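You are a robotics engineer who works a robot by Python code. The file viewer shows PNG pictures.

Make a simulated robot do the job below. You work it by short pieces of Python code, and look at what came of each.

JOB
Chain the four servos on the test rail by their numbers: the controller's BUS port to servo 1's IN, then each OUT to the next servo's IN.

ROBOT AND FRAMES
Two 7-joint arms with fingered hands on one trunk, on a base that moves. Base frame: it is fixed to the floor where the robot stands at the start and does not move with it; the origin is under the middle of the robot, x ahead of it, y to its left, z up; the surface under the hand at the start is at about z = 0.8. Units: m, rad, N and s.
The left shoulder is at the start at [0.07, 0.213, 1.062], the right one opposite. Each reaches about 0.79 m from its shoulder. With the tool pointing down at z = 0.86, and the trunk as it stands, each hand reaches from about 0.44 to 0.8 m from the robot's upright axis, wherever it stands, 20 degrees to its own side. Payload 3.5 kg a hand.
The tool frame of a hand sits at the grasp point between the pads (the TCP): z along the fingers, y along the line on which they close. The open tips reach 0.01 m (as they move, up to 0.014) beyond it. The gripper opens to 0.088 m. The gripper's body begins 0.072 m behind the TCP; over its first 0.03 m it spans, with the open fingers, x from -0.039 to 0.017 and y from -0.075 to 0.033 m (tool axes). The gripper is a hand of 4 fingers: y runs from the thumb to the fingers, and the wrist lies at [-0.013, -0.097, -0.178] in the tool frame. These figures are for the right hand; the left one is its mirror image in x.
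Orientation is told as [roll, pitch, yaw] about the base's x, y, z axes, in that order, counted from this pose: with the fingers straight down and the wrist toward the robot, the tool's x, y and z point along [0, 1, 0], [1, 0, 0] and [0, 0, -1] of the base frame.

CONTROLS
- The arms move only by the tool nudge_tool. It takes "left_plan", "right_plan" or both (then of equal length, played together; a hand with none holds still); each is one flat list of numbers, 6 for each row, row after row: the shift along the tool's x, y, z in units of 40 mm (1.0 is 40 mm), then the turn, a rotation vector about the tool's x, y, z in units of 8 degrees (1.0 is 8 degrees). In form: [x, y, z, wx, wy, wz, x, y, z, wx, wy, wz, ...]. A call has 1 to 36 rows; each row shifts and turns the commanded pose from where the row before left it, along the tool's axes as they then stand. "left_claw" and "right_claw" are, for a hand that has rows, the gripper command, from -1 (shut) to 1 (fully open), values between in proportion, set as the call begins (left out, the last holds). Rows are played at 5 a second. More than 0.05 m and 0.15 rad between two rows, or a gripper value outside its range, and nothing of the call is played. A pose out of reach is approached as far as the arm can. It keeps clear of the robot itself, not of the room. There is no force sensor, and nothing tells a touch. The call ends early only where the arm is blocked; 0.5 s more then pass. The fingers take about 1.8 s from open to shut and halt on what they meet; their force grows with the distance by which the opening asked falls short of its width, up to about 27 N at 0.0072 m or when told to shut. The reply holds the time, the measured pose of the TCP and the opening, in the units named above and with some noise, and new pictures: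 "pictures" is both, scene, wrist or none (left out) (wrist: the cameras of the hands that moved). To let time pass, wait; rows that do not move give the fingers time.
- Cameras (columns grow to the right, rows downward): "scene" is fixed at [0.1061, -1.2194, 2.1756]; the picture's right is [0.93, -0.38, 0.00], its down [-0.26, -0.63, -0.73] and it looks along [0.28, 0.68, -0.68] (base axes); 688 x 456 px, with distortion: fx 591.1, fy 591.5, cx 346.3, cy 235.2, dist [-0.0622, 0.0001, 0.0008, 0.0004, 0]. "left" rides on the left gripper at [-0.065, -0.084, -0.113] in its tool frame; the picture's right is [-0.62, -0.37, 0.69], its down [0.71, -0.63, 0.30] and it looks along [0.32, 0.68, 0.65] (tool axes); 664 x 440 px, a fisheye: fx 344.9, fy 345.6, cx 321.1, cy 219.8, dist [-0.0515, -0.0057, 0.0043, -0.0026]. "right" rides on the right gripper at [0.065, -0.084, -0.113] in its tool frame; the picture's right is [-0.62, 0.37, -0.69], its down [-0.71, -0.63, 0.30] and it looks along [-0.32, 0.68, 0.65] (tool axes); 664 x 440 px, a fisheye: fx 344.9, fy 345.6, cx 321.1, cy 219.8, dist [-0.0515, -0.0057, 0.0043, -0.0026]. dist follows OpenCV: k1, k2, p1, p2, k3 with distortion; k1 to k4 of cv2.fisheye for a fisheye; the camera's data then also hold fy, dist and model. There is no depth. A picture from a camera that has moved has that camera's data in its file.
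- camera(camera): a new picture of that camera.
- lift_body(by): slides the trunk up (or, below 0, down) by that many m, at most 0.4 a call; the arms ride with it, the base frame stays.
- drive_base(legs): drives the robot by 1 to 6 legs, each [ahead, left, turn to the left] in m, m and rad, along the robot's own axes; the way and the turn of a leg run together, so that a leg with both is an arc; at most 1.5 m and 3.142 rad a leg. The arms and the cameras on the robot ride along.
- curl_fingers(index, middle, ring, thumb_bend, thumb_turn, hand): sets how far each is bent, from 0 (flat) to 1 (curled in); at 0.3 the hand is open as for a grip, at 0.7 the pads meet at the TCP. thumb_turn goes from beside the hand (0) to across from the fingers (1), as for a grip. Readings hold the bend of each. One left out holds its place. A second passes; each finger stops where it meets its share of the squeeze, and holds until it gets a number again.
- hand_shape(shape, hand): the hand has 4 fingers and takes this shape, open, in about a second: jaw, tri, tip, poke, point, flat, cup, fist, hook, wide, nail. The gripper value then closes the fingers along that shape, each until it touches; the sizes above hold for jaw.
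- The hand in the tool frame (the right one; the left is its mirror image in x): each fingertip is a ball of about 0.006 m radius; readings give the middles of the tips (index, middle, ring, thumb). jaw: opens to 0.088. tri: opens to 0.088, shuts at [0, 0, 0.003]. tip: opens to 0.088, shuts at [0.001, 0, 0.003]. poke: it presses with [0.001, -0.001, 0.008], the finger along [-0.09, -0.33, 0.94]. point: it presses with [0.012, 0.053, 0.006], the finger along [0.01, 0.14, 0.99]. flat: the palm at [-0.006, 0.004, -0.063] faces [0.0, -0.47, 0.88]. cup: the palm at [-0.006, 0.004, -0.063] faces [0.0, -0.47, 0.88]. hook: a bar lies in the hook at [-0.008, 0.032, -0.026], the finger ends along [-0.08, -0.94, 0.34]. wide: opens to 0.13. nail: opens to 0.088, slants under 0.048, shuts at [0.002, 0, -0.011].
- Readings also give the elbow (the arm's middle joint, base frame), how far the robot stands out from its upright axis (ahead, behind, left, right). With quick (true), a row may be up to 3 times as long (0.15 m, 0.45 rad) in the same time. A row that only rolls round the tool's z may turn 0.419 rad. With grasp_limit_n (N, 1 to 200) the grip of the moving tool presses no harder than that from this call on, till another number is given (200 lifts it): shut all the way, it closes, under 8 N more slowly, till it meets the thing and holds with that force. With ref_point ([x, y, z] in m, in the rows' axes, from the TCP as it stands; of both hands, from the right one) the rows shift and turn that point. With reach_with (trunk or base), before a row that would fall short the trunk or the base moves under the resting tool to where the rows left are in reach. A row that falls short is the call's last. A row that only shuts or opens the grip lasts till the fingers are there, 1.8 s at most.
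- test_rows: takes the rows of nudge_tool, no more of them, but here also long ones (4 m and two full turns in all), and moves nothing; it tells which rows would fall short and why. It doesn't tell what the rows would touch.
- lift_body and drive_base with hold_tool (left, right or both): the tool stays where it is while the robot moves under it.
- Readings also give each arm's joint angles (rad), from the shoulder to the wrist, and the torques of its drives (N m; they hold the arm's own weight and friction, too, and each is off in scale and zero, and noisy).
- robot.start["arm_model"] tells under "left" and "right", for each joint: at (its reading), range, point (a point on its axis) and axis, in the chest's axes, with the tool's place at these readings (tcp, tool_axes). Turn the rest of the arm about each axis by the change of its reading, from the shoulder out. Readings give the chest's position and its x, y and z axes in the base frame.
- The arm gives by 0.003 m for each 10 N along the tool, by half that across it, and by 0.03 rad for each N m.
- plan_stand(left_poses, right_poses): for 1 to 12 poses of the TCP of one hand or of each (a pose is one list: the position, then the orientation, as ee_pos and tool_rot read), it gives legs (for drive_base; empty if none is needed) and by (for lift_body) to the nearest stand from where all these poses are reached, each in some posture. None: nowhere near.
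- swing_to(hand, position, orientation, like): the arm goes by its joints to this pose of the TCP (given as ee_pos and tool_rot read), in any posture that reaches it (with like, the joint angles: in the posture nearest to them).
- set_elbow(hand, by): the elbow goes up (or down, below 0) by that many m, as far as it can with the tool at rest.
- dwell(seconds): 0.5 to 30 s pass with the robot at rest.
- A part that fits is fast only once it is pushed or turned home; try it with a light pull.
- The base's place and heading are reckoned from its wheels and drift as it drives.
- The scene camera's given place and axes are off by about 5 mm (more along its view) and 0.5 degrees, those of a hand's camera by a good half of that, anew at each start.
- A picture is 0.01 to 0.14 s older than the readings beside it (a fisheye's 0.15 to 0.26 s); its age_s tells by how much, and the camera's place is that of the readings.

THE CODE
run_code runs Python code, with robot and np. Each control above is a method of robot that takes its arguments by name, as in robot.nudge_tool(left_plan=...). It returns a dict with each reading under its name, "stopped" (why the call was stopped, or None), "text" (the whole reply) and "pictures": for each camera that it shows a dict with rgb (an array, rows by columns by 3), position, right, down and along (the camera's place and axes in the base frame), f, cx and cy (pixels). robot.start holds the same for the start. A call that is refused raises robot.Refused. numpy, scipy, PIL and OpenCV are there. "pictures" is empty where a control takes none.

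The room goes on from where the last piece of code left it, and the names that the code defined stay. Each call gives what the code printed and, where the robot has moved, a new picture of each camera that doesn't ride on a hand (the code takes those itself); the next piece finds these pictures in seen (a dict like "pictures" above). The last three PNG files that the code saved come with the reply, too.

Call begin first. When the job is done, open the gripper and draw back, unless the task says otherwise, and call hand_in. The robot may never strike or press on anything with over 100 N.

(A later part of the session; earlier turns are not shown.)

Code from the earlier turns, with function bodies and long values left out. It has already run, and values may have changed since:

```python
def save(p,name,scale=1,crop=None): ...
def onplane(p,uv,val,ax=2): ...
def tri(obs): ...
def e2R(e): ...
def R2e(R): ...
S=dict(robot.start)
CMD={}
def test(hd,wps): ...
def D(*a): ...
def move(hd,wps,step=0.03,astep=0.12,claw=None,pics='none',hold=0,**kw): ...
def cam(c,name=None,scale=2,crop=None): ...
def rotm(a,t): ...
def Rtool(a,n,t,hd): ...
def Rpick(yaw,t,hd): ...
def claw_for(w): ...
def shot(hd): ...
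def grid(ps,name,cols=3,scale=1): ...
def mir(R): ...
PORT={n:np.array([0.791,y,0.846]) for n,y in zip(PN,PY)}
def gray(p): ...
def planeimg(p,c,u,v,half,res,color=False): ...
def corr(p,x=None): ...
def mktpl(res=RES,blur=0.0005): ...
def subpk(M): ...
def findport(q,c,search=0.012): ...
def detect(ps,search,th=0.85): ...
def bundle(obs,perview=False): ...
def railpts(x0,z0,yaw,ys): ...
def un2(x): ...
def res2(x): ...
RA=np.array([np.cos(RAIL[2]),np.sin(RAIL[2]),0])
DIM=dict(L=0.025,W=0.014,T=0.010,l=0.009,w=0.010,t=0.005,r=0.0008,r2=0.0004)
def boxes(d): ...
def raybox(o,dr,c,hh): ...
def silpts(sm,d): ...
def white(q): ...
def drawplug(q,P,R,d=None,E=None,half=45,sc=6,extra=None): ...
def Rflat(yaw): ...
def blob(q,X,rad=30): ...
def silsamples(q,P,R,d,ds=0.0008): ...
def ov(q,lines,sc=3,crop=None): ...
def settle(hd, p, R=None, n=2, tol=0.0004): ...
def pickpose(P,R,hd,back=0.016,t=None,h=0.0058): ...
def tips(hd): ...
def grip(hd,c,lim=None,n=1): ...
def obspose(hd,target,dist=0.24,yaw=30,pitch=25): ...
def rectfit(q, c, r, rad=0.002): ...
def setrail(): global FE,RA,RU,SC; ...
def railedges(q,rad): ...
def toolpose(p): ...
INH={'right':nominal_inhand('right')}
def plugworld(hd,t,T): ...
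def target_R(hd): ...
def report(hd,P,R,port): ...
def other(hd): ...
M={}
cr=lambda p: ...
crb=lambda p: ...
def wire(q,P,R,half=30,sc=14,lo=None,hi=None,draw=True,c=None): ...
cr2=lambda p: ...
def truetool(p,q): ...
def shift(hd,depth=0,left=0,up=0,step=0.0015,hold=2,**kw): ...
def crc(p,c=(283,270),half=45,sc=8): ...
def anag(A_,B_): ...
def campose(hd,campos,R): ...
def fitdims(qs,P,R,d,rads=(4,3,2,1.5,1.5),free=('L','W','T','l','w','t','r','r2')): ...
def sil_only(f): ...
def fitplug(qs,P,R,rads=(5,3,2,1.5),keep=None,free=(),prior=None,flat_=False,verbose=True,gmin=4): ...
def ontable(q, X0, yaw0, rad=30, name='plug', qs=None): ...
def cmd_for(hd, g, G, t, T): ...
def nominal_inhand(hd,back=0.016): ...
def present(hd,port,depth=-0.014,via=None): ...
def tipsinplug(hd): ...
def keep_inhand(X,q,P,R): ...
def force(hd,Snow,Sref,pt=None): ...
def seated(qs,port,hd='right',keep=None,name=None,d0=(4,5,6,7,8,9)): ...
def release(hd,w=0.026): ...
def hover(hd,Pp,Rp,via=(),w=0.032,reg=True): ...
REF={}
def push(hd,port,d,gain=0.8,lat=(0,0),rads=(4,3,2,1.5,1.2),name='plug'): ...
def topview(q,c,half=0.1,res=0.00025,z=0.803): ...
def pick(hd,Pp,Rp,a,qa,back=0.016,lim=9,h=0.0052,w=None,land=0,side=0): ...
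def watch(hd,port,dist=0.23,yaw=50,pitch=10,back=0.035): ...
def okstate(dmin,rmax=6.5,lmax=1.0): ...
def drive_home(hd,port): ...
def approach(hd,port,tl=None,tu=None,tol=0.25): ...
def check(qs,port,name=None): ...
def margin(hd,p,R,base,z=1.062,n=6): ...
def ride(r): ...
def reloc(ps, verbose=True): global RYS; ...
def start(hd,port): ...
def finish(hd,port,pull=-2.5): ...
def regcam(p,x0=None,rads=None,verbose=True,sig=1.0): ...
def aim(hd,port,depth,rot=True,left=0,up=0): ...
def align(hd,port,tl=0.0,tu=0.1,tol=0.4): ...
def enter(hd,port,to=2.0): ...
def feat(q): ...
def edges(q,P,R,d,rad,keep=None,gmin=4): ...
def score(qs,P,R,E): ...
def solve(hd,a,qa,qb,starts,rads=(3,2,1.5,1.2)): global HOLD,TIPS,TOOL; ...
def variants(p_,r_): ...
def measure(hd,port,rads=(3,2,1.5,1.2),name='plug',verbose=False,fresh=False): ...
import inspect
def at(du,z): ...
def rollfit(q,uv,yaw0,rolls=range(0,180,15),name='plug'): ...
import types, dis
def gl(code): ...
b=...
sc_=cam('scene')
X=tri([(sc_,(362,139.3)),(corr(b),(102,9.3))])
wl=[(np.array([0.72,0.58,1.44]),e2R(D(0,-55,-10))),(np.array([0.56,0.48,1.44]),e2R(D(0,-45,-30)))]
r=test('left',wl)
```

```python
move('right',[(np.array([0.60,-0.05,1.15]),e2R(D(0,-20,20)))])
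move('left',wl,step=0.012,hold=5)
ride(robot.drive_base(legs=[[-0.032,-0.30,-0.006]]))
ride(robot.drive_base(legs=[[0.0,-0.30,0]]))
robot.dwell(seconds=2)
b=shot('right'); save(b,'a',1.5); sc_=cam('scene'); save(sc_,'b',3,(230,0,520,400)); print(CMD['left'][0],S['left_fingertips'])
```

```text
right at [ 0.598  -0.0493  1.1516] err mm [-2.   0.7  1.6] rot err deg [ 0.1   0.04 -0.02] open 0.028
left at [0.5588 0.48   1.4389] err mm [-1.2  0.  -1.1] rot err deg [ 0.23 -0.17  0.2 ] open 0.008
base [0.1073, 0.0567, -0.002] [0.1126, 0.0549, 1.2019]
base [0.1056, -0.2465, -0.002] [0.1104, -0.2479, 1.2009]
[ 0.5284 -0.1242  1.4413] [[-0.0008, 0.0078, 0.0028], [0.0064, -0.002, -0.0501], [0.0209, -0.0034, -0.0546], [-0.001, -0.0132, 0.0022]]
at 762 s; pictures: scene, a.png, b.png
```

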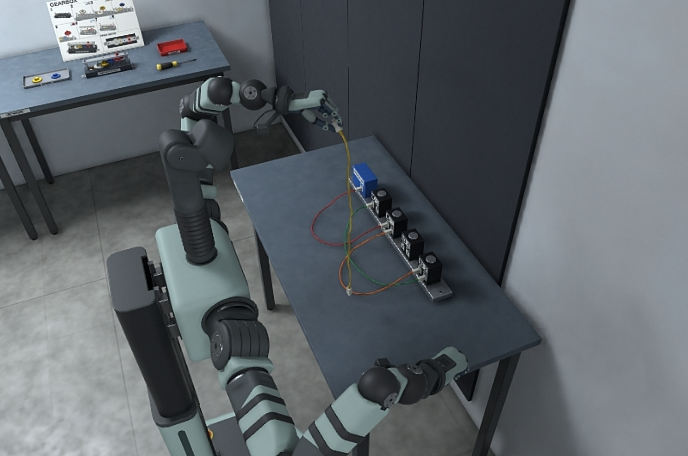

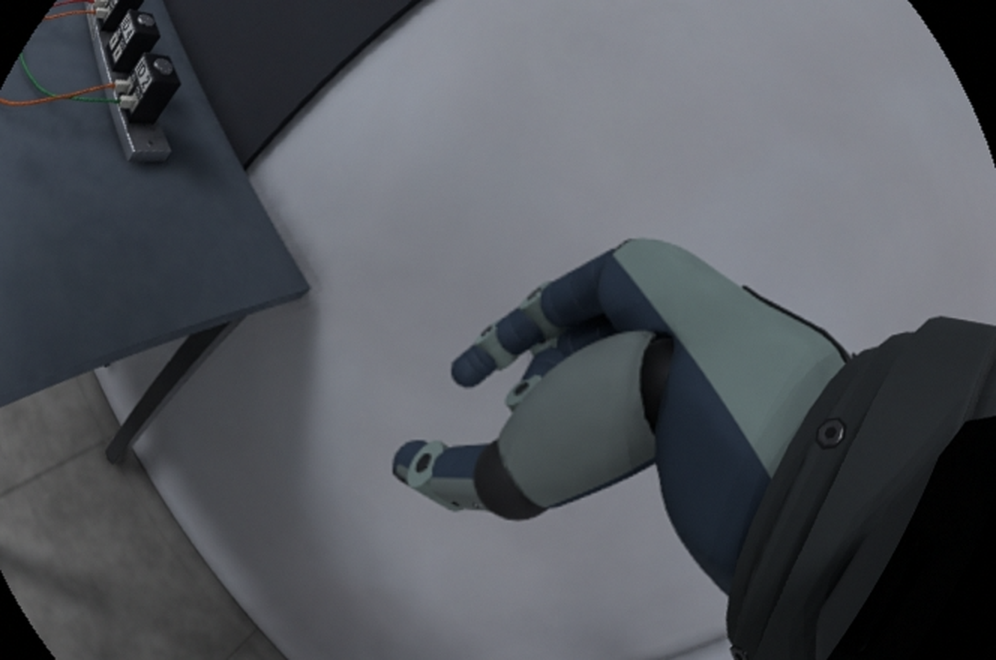

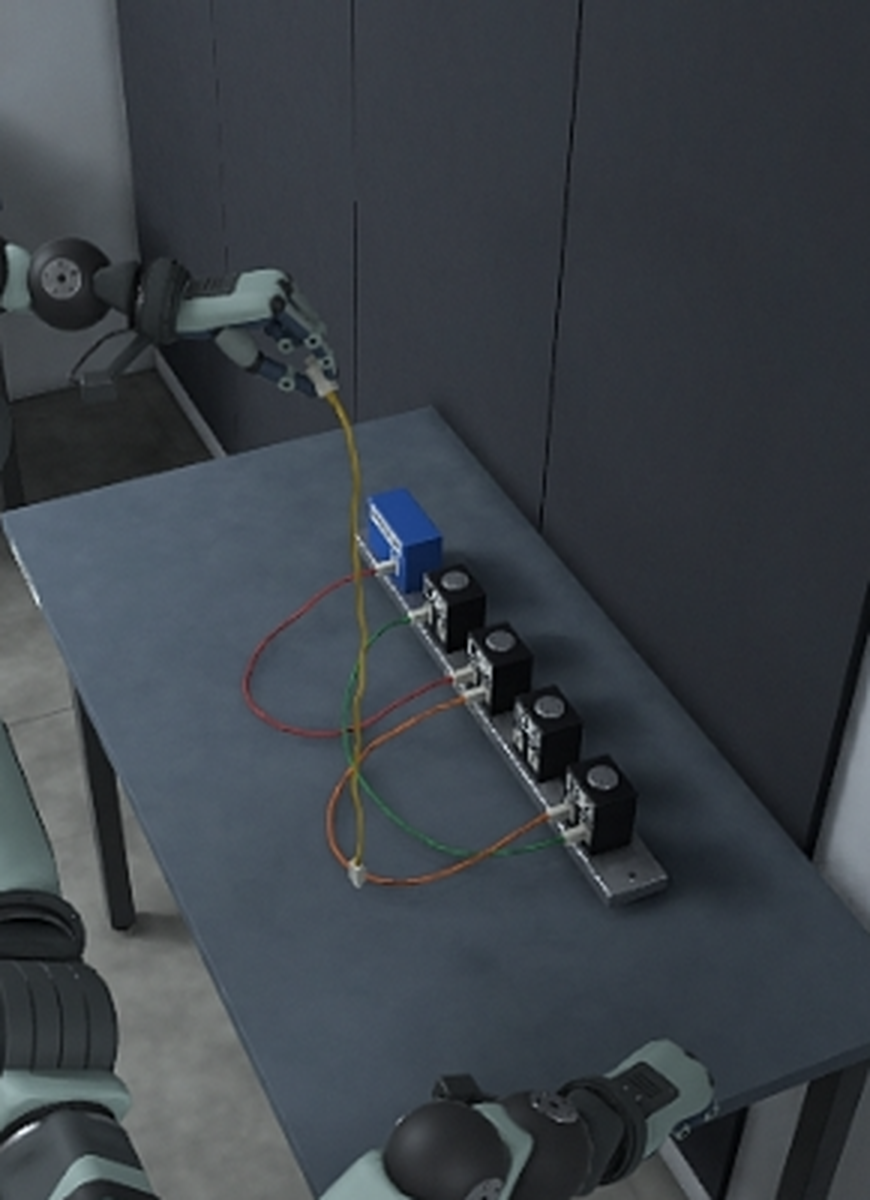

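```python
Xh=onplane(sc_,(230+358/3,886/3),0.886); print(Xh)
hx,hy=0.528,-0.124
y0=Xh[1]-0.01
wl=[(np.array([hx,hy-0.01,1.372]),e2R(D(0,-45,-30))),
    (np.array([hx,y0+0.125,1.345]),e2R(D(0,-42,-25))),
    (np.array([hx,y0+0.20,1.30]),e2R(D(0,-38,-18))),
    (np.array([hx-0.005,y0+0.31,1.20]),e2R(D(0,-28,-10))),
    (np.array([hx-0.01,y0+0.41,1.10]),e2R(D(0,-18,-3)))]
r=test('left',wl)
if 'every row is in reach' in r:
    move('left',wl[:3],step=0.008,hold=2)
    s1=cam('scene')
    move('left',wl[3:],step=0.012,hold=2)
    s2=cam('scene'); save(s1,'a',3,(230,100,520,400)); save(s2,'b',3,(230,100,520,400))
```

```text
[ 0.5414 -0.1758  0.886 ]
every row is in reach
left fingertips at the last pose, as now bent (base frame): [[0.527, 0.224, 1.096], [0.501, 0.233, 1.144], [0.499, 0.248, 1.148], [0.506, 0.226, 1.091]]
left at [0.5271 0.0168 1.2968] err mm [-0.9  2.6 -3.2] rot err deg [-0.07 -0.21  0.12] open 0.0093
left at [0.517  0.2262 1.097 ] err mm [-1.  2. -3.] rot err deg [-0.01 -0.22  0.14] open 0.0092
at 777 s; pictures: scene, a.png, b.png
```

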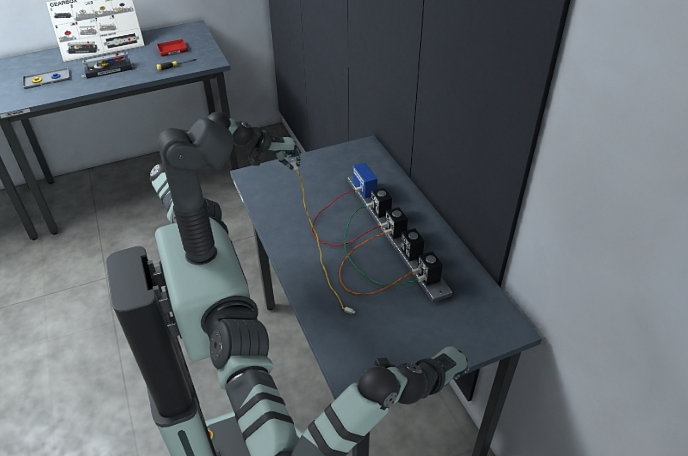

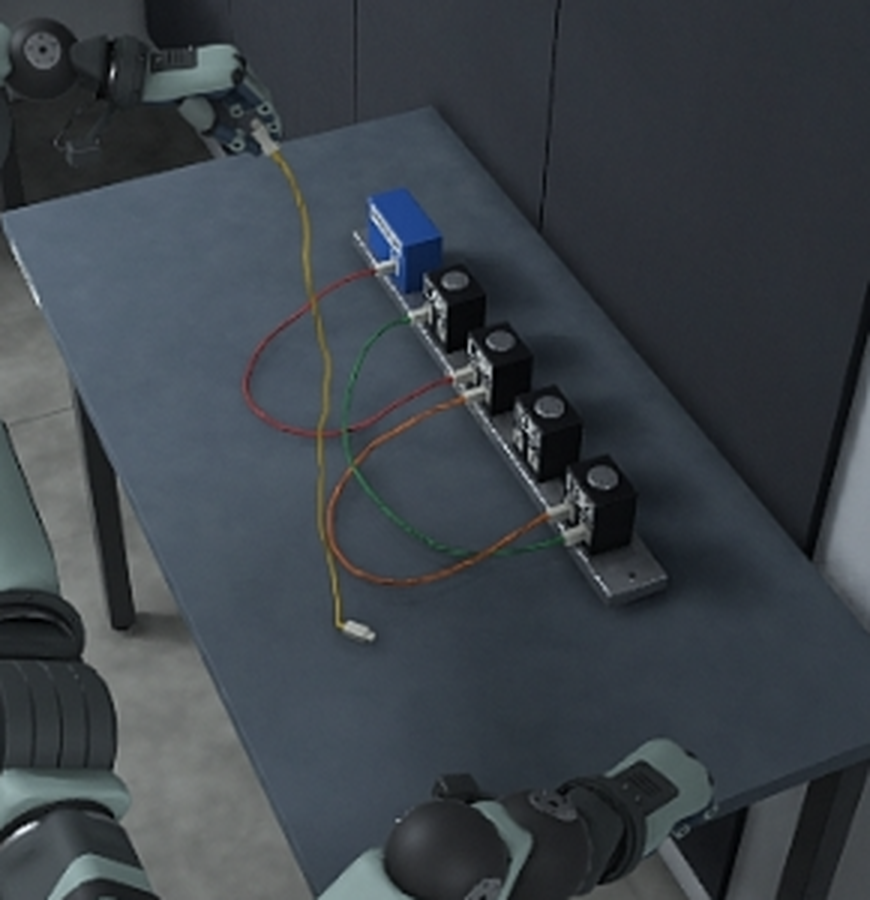

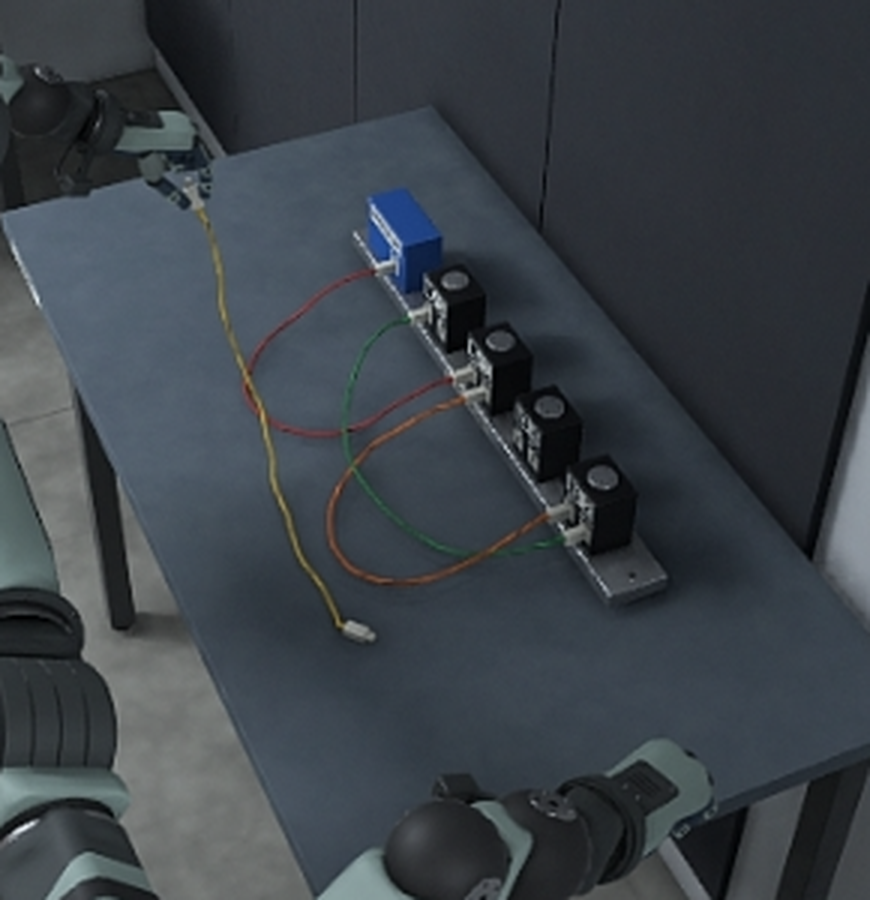

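```python
print(onplane(s2,(230+375/3,100+637/3),0.805),onplane(s2,(230+345/3,100+627/3),0.805))
ride(robot.drive_base(legs=[[0.0,0.055,0]]))
ride(robot.lift_body(by=-0.08))
ride(robot.drive_base(legs=[[0.0,0.04,0]]))
print(CMD['left'][0])
wl=[(np.array([0.51,0.355,0.92]),e2R(D(0,-8,0))),(np.array([0.51,0.375,0.84]),Rpick(-90,5,'left'))]
r=test('left',wl+[(np.array([0.51,0.38,0.809]),Rpick(-90,5,'left'))])
if 'every row is in reach' in r:
    move('left',wl,step=0.012,hold=2)
    a=shot('left'); save(a,'a',2); print(S['left_fingertips'])
    s2=cam('scene'); save(s2,'b',3,(230,100,520,400))
```

```text
[ 0.5588 -0.1788  0.805 ] [ 0.5359 -0.1555  0.805 ]
base [0.1083, -0.1905, 0.002] [0.1103, -0.1918, 1.204]
base [0.1084, -0.1906, 0.002] [0.1105, -0.1923, 1.125]
base [0.1082, -0.1525, -0.005] [0.1098, -0.1523, 1.1257]
[0.5167 0.3203 1.0169]
every row is in reach
left fingertips at the last pose, as now bent (base frame): [[0.52, 0.376, 0.806], [0.509, 0.39, 0.858], [0.508, 0.405, 0.861], [0.499, 0.376, 0.807]]
left at [0.5106 0.3745 0.8391] err mm [ 0.6 -0.5 -0.9] rot err deg [ 0.19 -0.06  0.17] open 0.0093
[[-0.0013, 0.0092, 0.0035], [0.0064, -0.002, -0.0501], [0.0209, -0.0034, -0.0546], [0.0001, -0.0131, 0.0023]]
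at 787 s; pictures: scene, a.png, b.png
```

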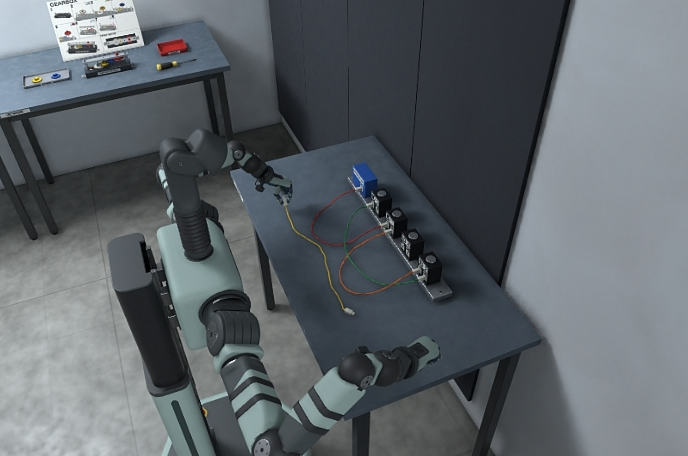

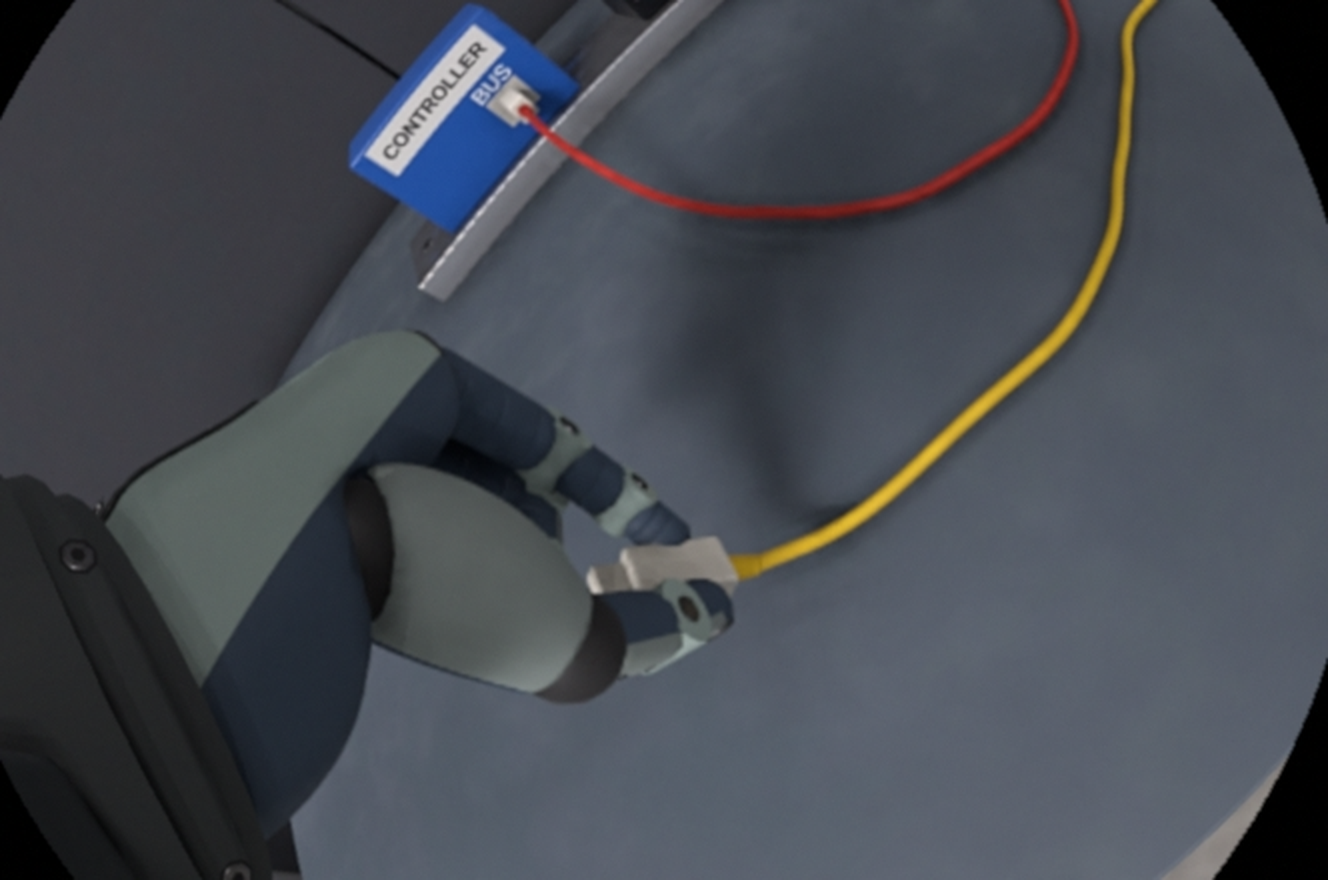

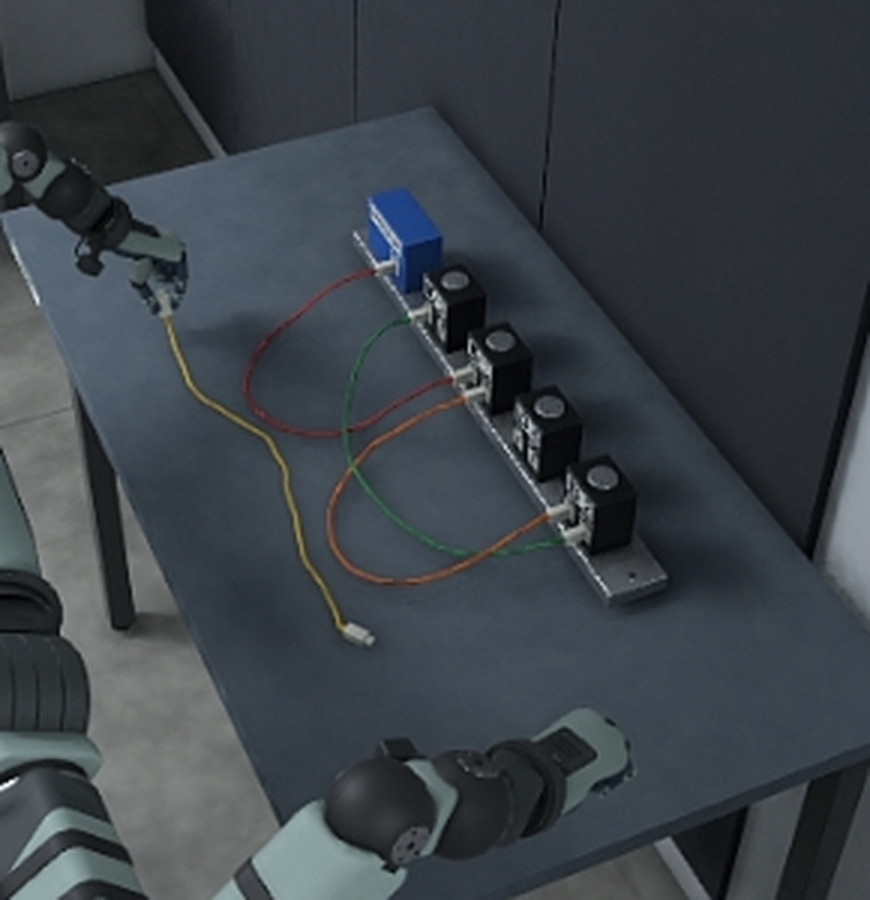

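```python
Ql=Rpick(-97,35,'left')
wl=[(np.array([0.515,0.378,0.825]),Ql),(np.array([0.515,0.38,0.815]),Ql)]
r=test('left',wl)
move('left',wl,step=0.005,astep=0.06,hold=2)
a1=shot('left')
move('left',[(np.array([0.515,0.38,0.8095]),Ql)],step=0.002,hold=2)
a2=shot('left')
grip('left',claw_for(0.03),n=1)
move('left',[(np.array([0.515,0.38,0.83]),Ql),(np.array([0.50,0.40,0.85]),Ql)],step=0.006,hold=2)
a=shot('left'); grid([crc(x,(350,270),70,4) for x in (a1,a2,a)],'a',3,1)
```

```text
every row is in reach
left fingertips at the last pose, as now bent (base frame): [[0.525, 0.375, 0.813], [0.518, 0.413, 0.851], [0.519, 0.428, 0.847], [0.504, 0.378, 0.813]]
left at [0.5155 0.3792 0.8141] err mm [ 0.5 -0.8 -0.9] rot err deg [ 0.11 -0.01 -0.1 ] open 0.0093
left at [0.5168 0.3799 0.8109] err mm [ 1.8 -0.1  1.4] rot err deg [ 0.09 -0.13  0.01] open 0.0099
open 0.0308 [-0.0014, 0.0193, 0.0026] [-0.0008, -0.0206, 0.0021] [0.5168 0.3793 0.8095]
left at [0.5013 0.3997 0.8488] err mm [ 1.3 -0.3 -1.2] rot err deg [ 0.11 -0.01  0.01] open 0.0306
at 797 s; pictures: scene, a.png
```

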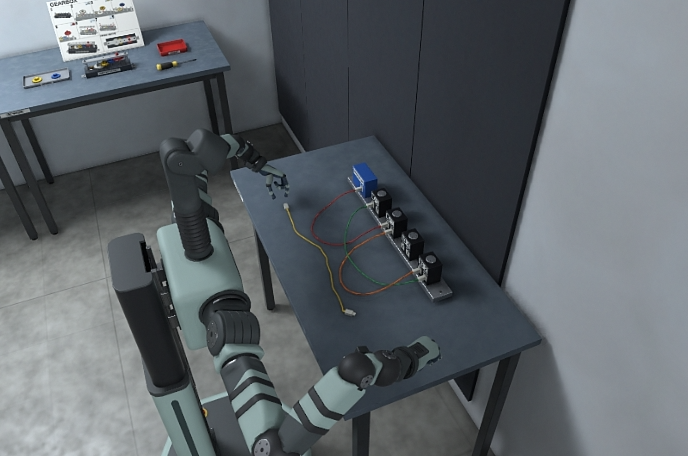

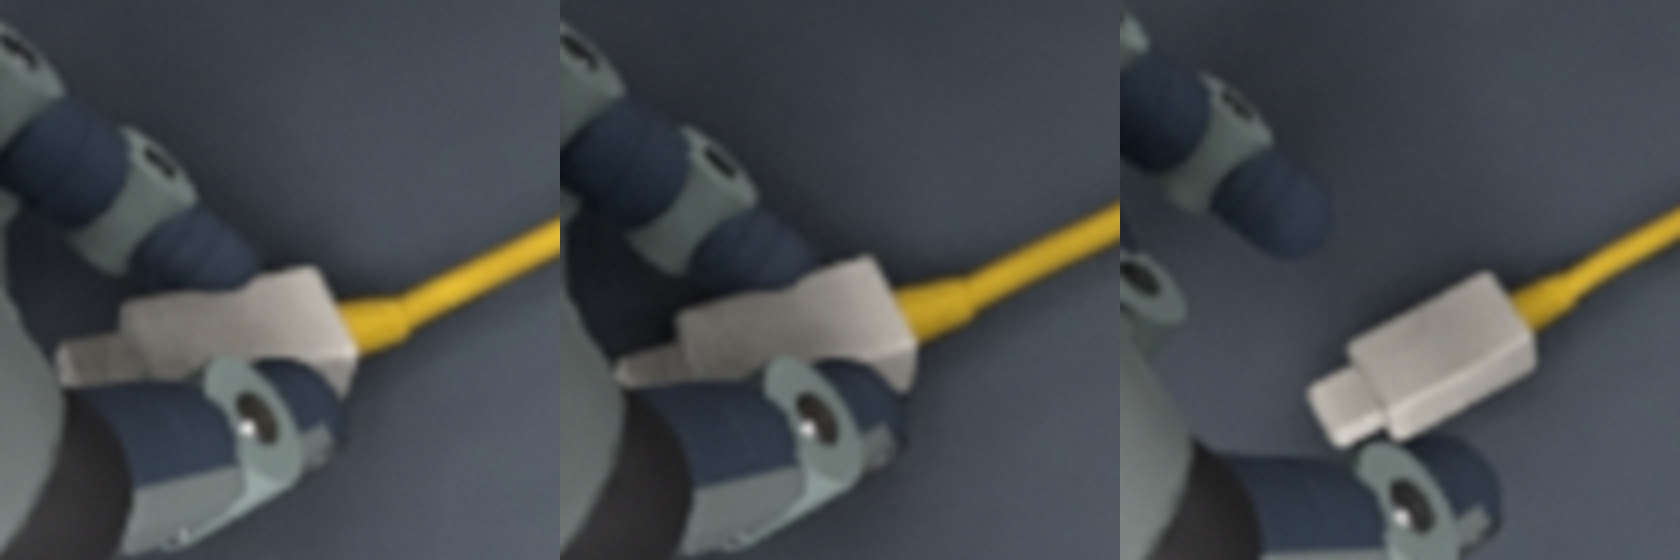

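```python
Pp,Rp=ontable(corr(a),np.array([0.517,0.393]),83)
move('left',[(np.array([0.52,0.38,0.95]),Rpick(-90,15,'left')),(np.array([0.66,0.10,1.02]),e2R(D(0,-10,-10)))])
move('right',[(np.array([0.66,-0.36,1.02]),e2R(D(0,-10,10)))])
ride(robot.drive_base(legs=[[0.0,0.335,0.003]]))
a=shot('right');b=shot('left');reloc([a,b])
wl=[(np.array([0.66,0.70,1.04]),e2R(D(0,-15,0)))]
test('left',wl); move('left',wl)
p,Q=pickpose(Pp,Rp,'right')
via=[(np.array([0.58,0.20,0.96]),Rpick(75,20,'right'))]
r=test('right',via+[(p+np.array([0,0,0.08]),Q),(p,Q)])
if 'every row is in reach' in r:
    Pp,Rp,a,qa=hover('right',Pp,Rp,via,w=0.032)
```

```text
plug [0.5179 0.3927 0.8053] yaw 85.3 score 133 med 0.23
left at [0.6605 0.0991 1.0192] err mm [ 0.5 -0.9 -0.8] rot err deg [ 0.21 -0.12 -0.04] open 0.0306
right at [ 0.662  -0.3595  1.019 ] err mm [ 2.   0.5 -1. ] rot err deg [ 0.09 -0.19 -0.42] open 0.028
base [0.1052, 0.1813, 0.007] [0.1109, 0.1853, 1.1282]
right reg n 449 441 med 0.08 dx mm [2.5 1.2 1.3] mrad [-6.   2.8  4.7] rects [1, 2, 3, 4, 5, 6, 7, 8, 9, 10, 11, 12, 13]
left reg n 299 295 med 0.08 dx mm [ 1.1 -4.6  1.9] mrad [4.9 4.8 6.1] rects [0, 1, 2, 9, 10, 13]
  yaw mrad 8.5 shift at rail mm [-0.9  5.1 -0. ]
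right reg n 449 441 med 0.08 dx mm [ 0.5 -1.   0.3] mrad [ 0.4 -0.5  0.3] rects [1, 2, 3, 4, 5, 6, 7, 8, 9, 10, 11, 12, 13]
left reg n 298 295 med 0.08 dx mm [ 0.6 -0.4 -0.3] mrad [-0.8  1.4  1.5] rects [0, 1, 2, 9, 10, 13]
  yaw mrad 0.2 shift at rail mm [0. 0. 0.]
every row is in reach
left fingertips at the last pose, as now bent (base frame): [[0.681, 0.699, 1.043], [0.646, 0.706, 1.079], [0.642, 0.72, 1.085], [0.639, 0.699, 1.033]]
left at [0.6594 0.6984 1.0403] err mm [-0.6 -1.6  0.3] rot err deg [-0.06  0.22  0.16] open 0.0306
every row is in reach
right fingertips at the last pose, as now bent (base frame): [[0.537, 0.376, 0.805], [0.512, 0.347, 0.837], [0.508, 0.332, 0.834], [0.498, 0.379, 0.805]]
right at [0.5163 0.3575 0.8307] err mm [1.3 0.2 0.7] rot err deg [ 0.05 -0.18 -0.24] open 0.0319
right reg 456 med 0.06 dx mm [-0.9  0.2  0.1]
plug [0.5172 0.3942 0.8051] yaw 85.4 score 131 med 0.16
at 815 s; pictures: scene, plug.png
```

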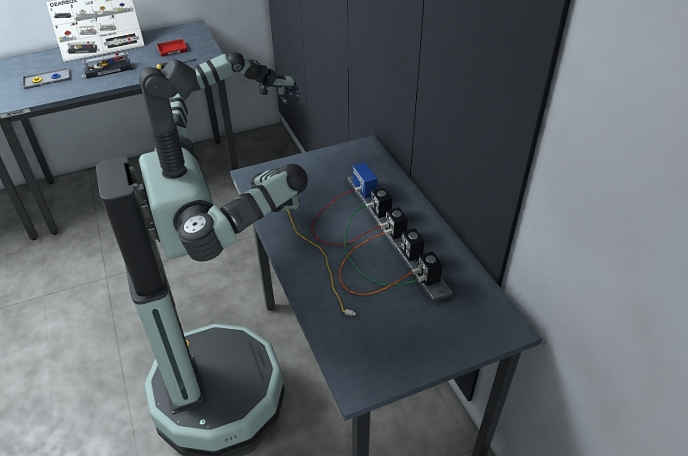

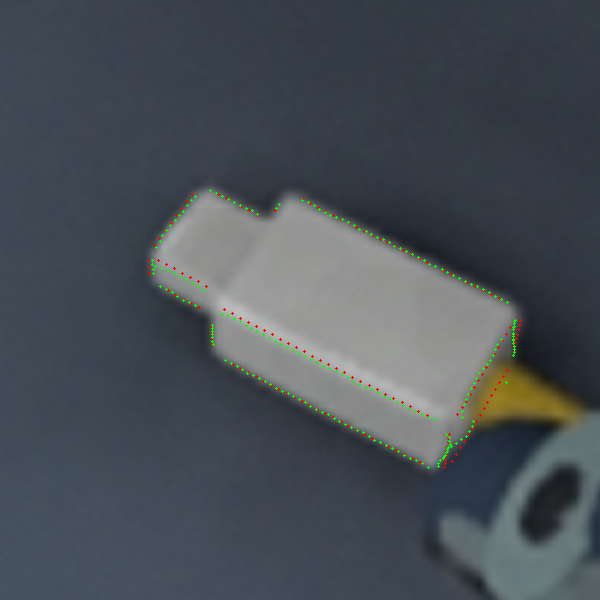

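```python
CMD['right']=truetool(a,qa)
pick('right',Pp,Rp,a,qa,back=0.016)
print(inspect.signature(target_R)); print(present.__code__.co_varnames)
dis.dis(present)
```

```text
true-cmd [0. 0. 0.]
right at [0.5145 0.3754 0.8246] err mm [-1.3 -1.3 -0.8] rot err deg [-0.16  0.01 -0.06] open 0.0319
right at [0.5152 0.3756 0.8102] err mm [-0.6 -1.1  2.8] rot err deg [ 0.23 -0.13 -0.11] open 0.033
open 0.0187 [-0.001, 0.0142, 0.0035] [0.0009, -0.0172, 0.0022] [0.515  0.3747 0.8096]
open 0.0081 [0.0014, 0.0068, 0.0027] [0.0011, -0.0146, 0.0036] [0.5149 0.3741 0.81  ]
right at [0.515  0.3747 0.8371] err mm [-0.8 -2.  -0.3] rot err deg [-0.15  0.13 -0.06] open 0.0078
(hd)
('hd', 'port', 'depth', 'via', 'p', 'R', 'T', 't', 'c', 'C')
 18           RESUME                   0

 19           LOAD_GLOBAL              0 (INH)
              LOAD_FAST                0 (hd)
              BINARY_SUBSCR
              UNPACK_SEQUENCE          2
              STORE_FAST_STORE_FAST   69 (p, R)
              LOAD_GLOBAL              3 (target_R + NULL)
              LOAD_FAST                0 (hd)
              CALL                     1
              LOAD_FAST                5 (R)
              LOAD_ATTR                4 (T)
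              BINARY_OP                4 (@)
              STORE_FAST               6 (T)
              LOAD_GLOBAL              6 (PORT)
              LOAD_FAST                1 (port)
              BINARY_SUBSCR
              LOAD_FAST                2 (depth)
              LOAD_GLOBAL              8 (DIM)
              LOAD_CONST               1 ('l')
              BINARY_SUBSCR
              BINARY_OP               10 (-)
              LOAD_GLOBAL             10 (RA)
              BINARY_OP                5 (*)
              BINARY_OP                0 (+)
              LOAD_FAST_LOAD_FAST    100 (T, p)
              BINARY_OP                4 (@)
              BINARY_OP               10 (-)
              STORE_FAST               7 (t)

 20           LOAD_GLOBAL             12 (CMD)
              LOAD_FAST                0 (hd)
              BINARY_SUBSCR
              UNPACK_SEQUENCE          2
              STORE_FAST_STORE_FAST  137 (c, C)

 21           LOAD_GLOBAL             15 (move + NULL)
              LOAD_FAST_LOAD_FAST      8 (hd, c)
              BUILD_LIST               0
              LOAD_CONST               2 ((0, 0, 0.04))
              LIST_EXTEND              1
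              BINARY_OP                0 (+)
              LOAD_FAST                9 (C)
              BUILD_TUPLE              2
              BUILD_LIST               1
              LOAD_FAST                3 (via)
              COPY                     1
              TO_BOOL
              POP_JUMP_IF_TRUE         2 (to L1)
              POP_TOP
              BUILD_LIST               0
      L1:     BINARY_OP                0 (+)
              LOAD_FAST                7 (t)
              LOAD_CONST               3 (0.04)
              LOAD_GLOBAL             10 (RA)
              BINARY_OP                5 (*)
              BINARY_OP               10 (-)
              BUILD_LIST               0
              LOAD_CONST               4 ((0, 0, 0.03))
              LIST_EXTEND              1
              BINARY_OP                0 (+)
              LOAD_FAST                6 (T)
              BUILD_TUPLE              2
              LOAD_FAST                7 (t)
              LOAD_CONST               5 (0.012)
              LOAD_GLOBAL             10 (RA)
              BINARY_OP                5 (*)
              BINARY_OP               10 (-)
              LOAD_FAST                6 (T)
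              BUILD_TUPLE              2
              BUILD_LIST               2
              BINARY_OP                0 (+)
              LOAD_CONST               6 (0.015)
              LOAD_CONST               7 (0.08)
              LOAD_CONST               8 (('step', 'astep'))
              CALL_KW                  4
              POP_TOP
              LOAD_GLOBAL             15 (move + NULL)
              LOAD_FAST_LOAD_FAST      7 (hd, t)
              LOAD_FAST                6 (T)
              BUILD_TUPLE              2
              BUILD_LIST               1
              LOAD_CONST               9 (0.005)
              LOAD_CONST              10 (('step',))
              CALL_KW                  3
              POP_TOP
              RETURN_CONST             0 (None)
at 823 s; pictures: scene, pick.png
```

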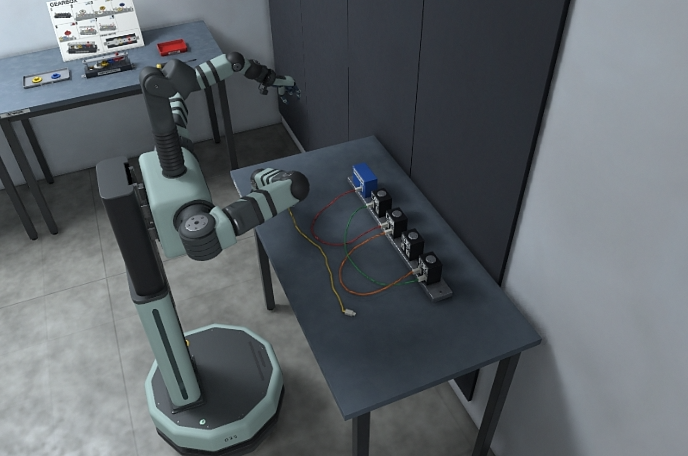

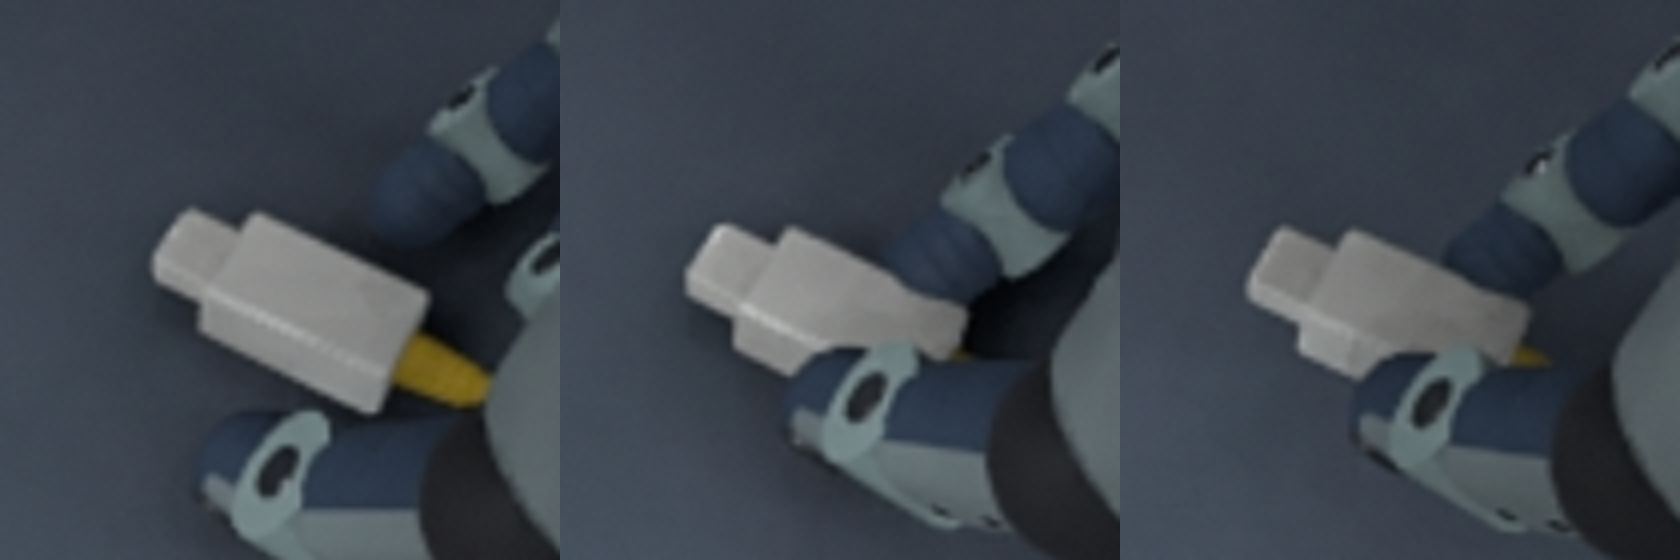

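```python
def inspose(hd,port,depth):
    p_,R_=INH[hd]; T_=target_R(hd)@R_.T
    return PORT[port]+(depth-DIM['l'])*RA-T_@p_,T_
ti,Ti=inspose('right','3O',-0.013); print(ti)
c,C=CMD['right']
wr=[(c+[0,0,0.04],C),(np.array([0.56,0.33,0.90]),Rpick(75,35,'right')),(np.array([0.65,0.26,0.92]),Rpick(50,35,'right')),(ti-0.03*RA+[0,0,0.075],Ti),(ti+[0,0,0.065],Ti)]
r=test('right',wr)
move('right',wr,step=0.015,astep=0.08)
move('left',[(np.array([0.68,0.50,0.98]),e2R(D(0,-10,-30)))])
watch('left','3O')
a=shot('right');b=shot('left'); grid([b,a],'a',2,1.3)
save(cam('scene'),'b',4,(280,140,480,350))
```

```text
[0.7512 0.1946 0.8456]
every row is in reach
right fingertips at the last pose, as now bent (base frame): [[0.753, 0.197, 0.902], [0.718, 0.159, 0.912], [0.703, 0.162, 0.914], [0.752, 0.196, 0.924]]
right at [0.7492 0.1938 0.9085] err mm [-2.  -0.8 -2.1] rot err deg [-0.04  0.27  0.25] open 0.007
left at [0.6807 0.4982 0.9807] err mm [ 0.7 -1.8  0.7] rot err deg [ 0.    0.23 -0.16] open 0.0306
left at [0.7438 0.3098 0.8699] err mm [-0.3 -1.8  1.5] rot err deg [-0.19 -0.08 -0.03] open 0.0041
at 838 s; pictures: scene, a.png, b.png
```

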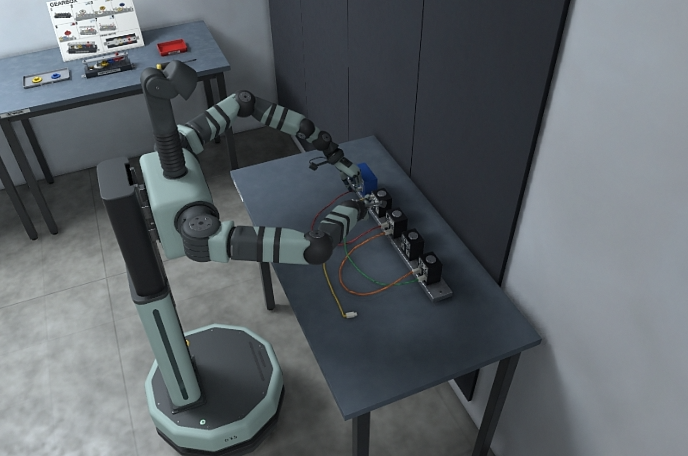

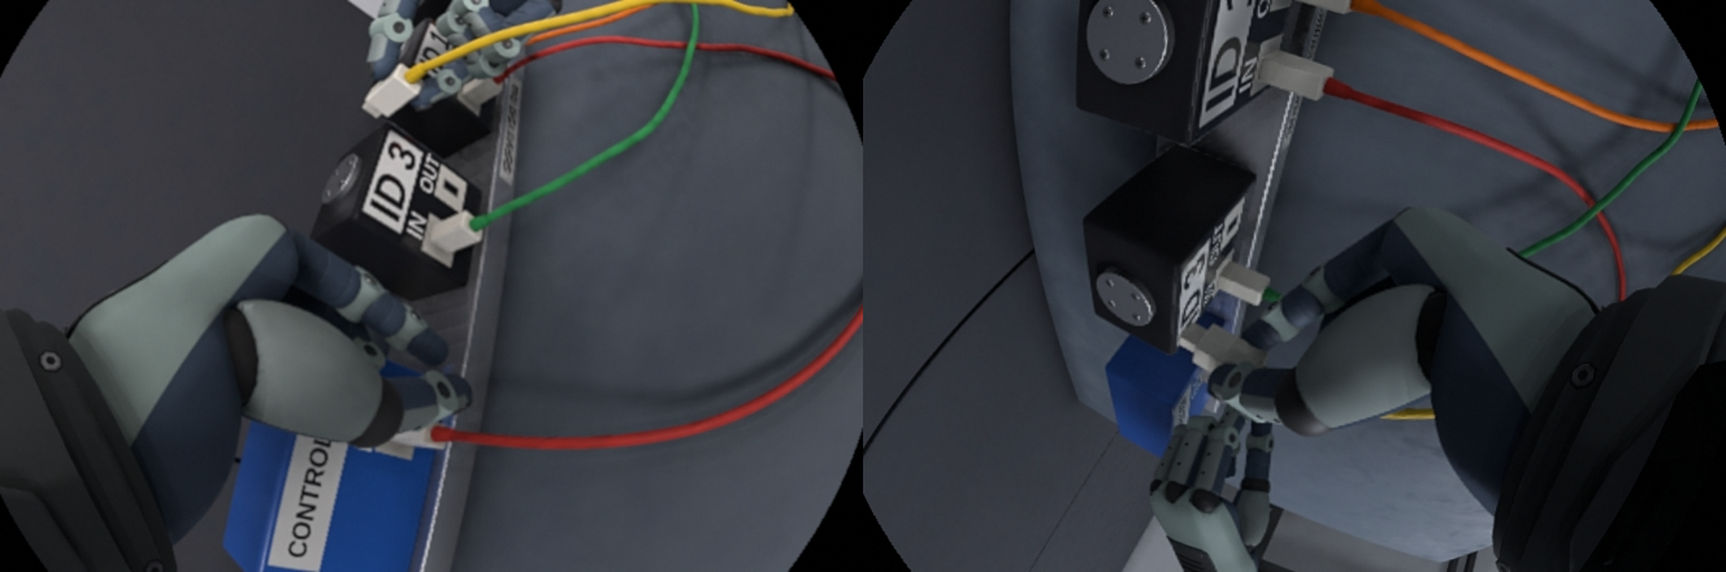

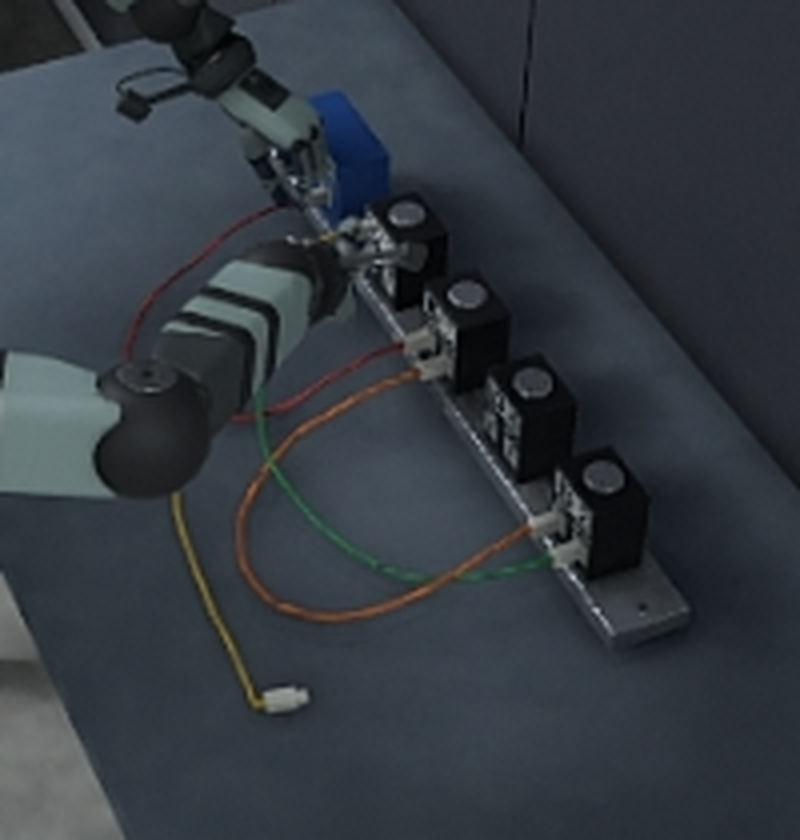

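```python
qa=regcam(a); qb=regcam(b)
def g13(u_,v_,right=False): return ((u_-(863 if right else 0))/1.3, v_/1.3)
print('red',[np.round(onplane(qa,g13(u_,v_,True),z_),3) for u_,v_,z_ in [(1340,90,0.845),(1420,116,0.84),(1500,147,0.832),(1575,185,0.82)]])
print('green',[np.round(onplane(qb,g13(u_,v_),z_),3) for u_,v_,z_ in [(490,218,0.845),(580,172,0.84),(650,130,0.833),(690,65,0.825)]])
REF['right']=dict(S) if isinstance(REF['right'],dict) else REF['right']
print(type(REF['right']))
ims=[]
for dz in (0.035,0.018):
    move('right',[(ti+[0,0,dz],Ti)],step=0.005,hold=2)
    a=shot('right');b=shot('left'); ims+=[b,a]
    print(force('right',S,REF['right'])[0])
grid(ims,'a',2,1.2)
```

```text
right reg 149 med 0.15 dx mm [-0.2  0.2  1.4]
left reg 254 med 0.07 dx mm [-0.4 -0.4 -1.2]
red [array([0.762, 0.118, 0.845]), array([0.732, 0.116, 0.84 ]), array([0.698, 0.115, 0.832]), array([0.657, 0.115, 0.82 ])]
green [array([0.755, 0.23 , 0.845]), array([0.709, 0.218, 0.84 ]), array([0.675, 0.202, 0.833]), array([0.647, 0.158, 0.825])]
<class 'dict'>
right at [0.7502 0.1935 0.8793] err mm [-1.  -1.1 -1.3] rot err deg [0.   0.33 0.13] open 0.0078
[-0.2  0.  -0.2]
right at [0.7508 0.1939 0.8619] err mm [-0.4 -0.7 -1.7] rot err deg [-0.01  0.27  0.14] open 0.0078
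[-0.4 -0.1 -0.1]
at 844 s; pictures: scene, a.png
```

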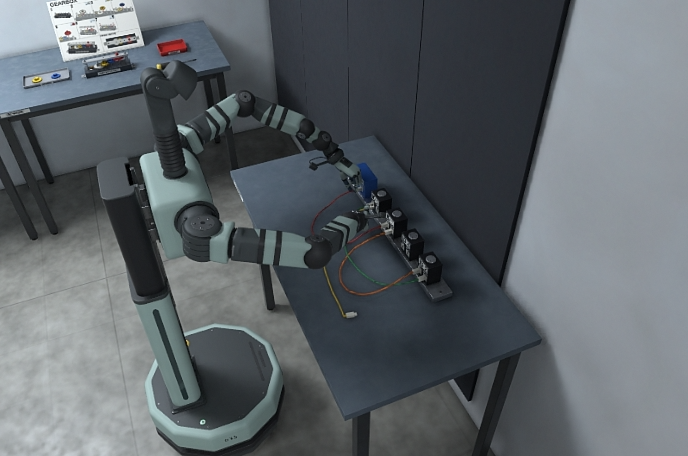

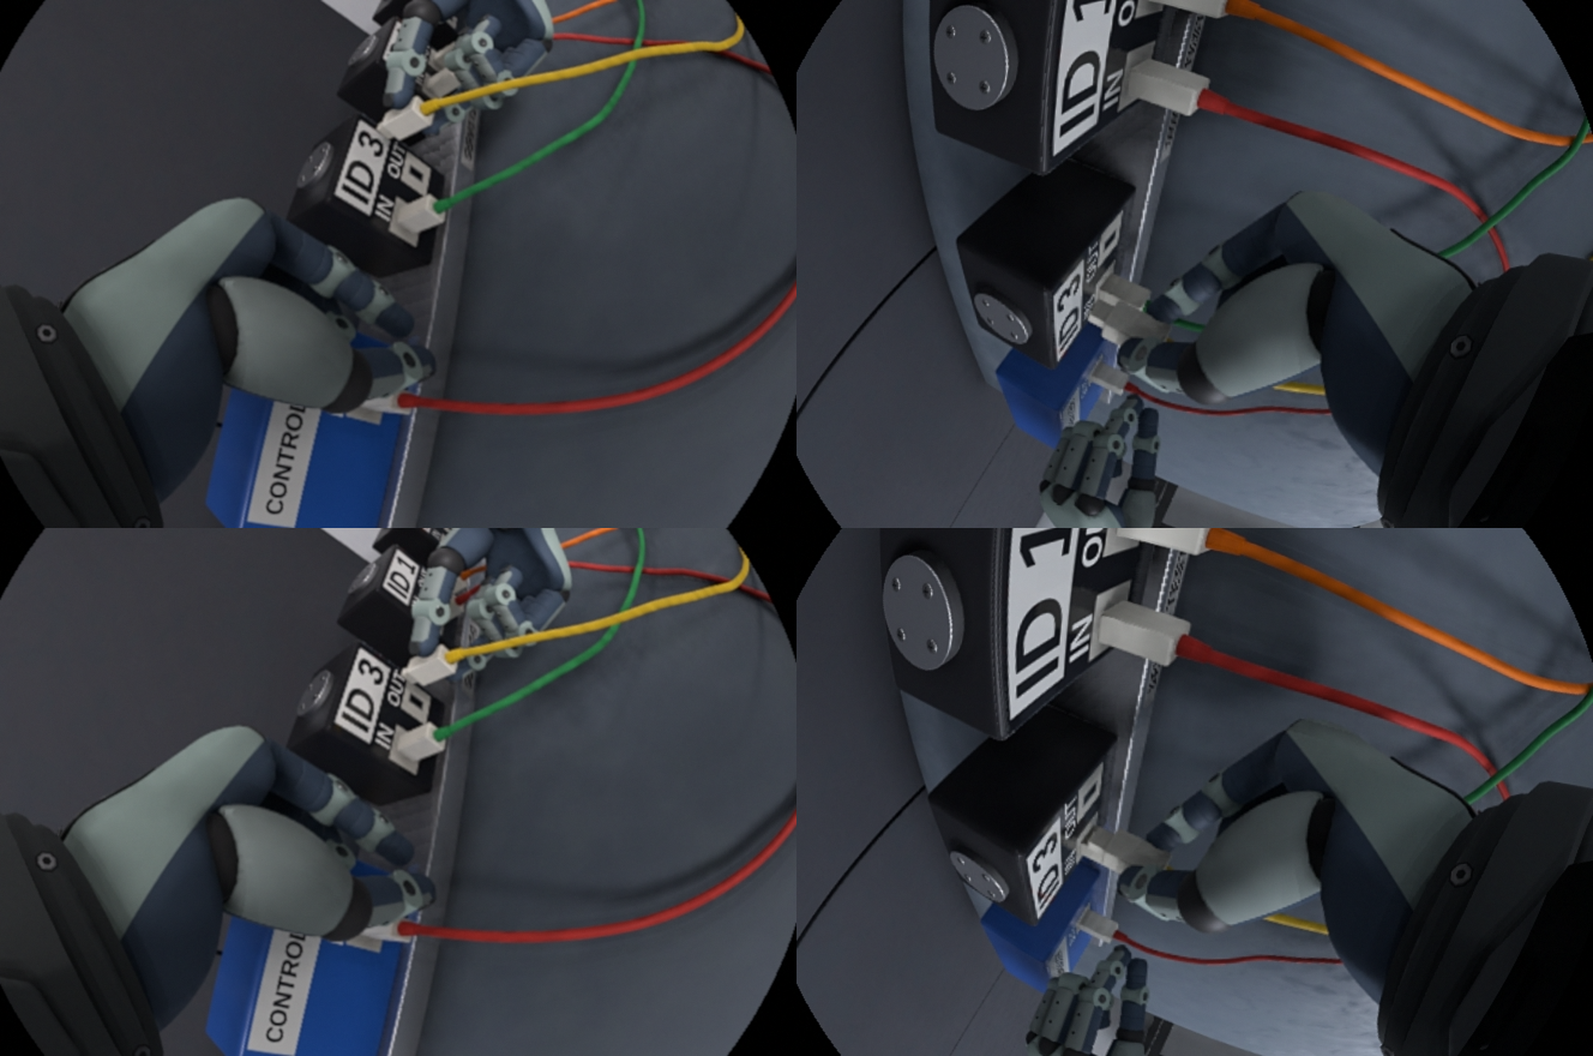

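```python
move('right',[(ti+[0,0,-0.001],Ti)],step=0.004,hold=2)
print(force('right',S,REF['right'])[0])
measure('right','3O',rads=(6,4,3,2,1.5,1.2),fresh=True)
grid([M['qb'],M['qa']],'a',2,1.3)
```

```text
right at [0.7504 0.1934 0.843 ] err mm [-0.8 -1.2 -1.6] rot err deg [0.   0.22 0.13] open 0.0078
[-0.9 -0.6  0.2]
scores [117, 117, 117, 117, 117, 116, 117, 117, 117, 117] shift in hand mm [1.6 0.3 2.6] deg [ 3.1 -2.  -4.5]
nose vs slot: depth -12.19 left 0.26 up 0.81 mm | roll 3.1 pitch -1.7 yaw -4.3 deg
at 846 s; pictures: scene, plug.png, a.png
```

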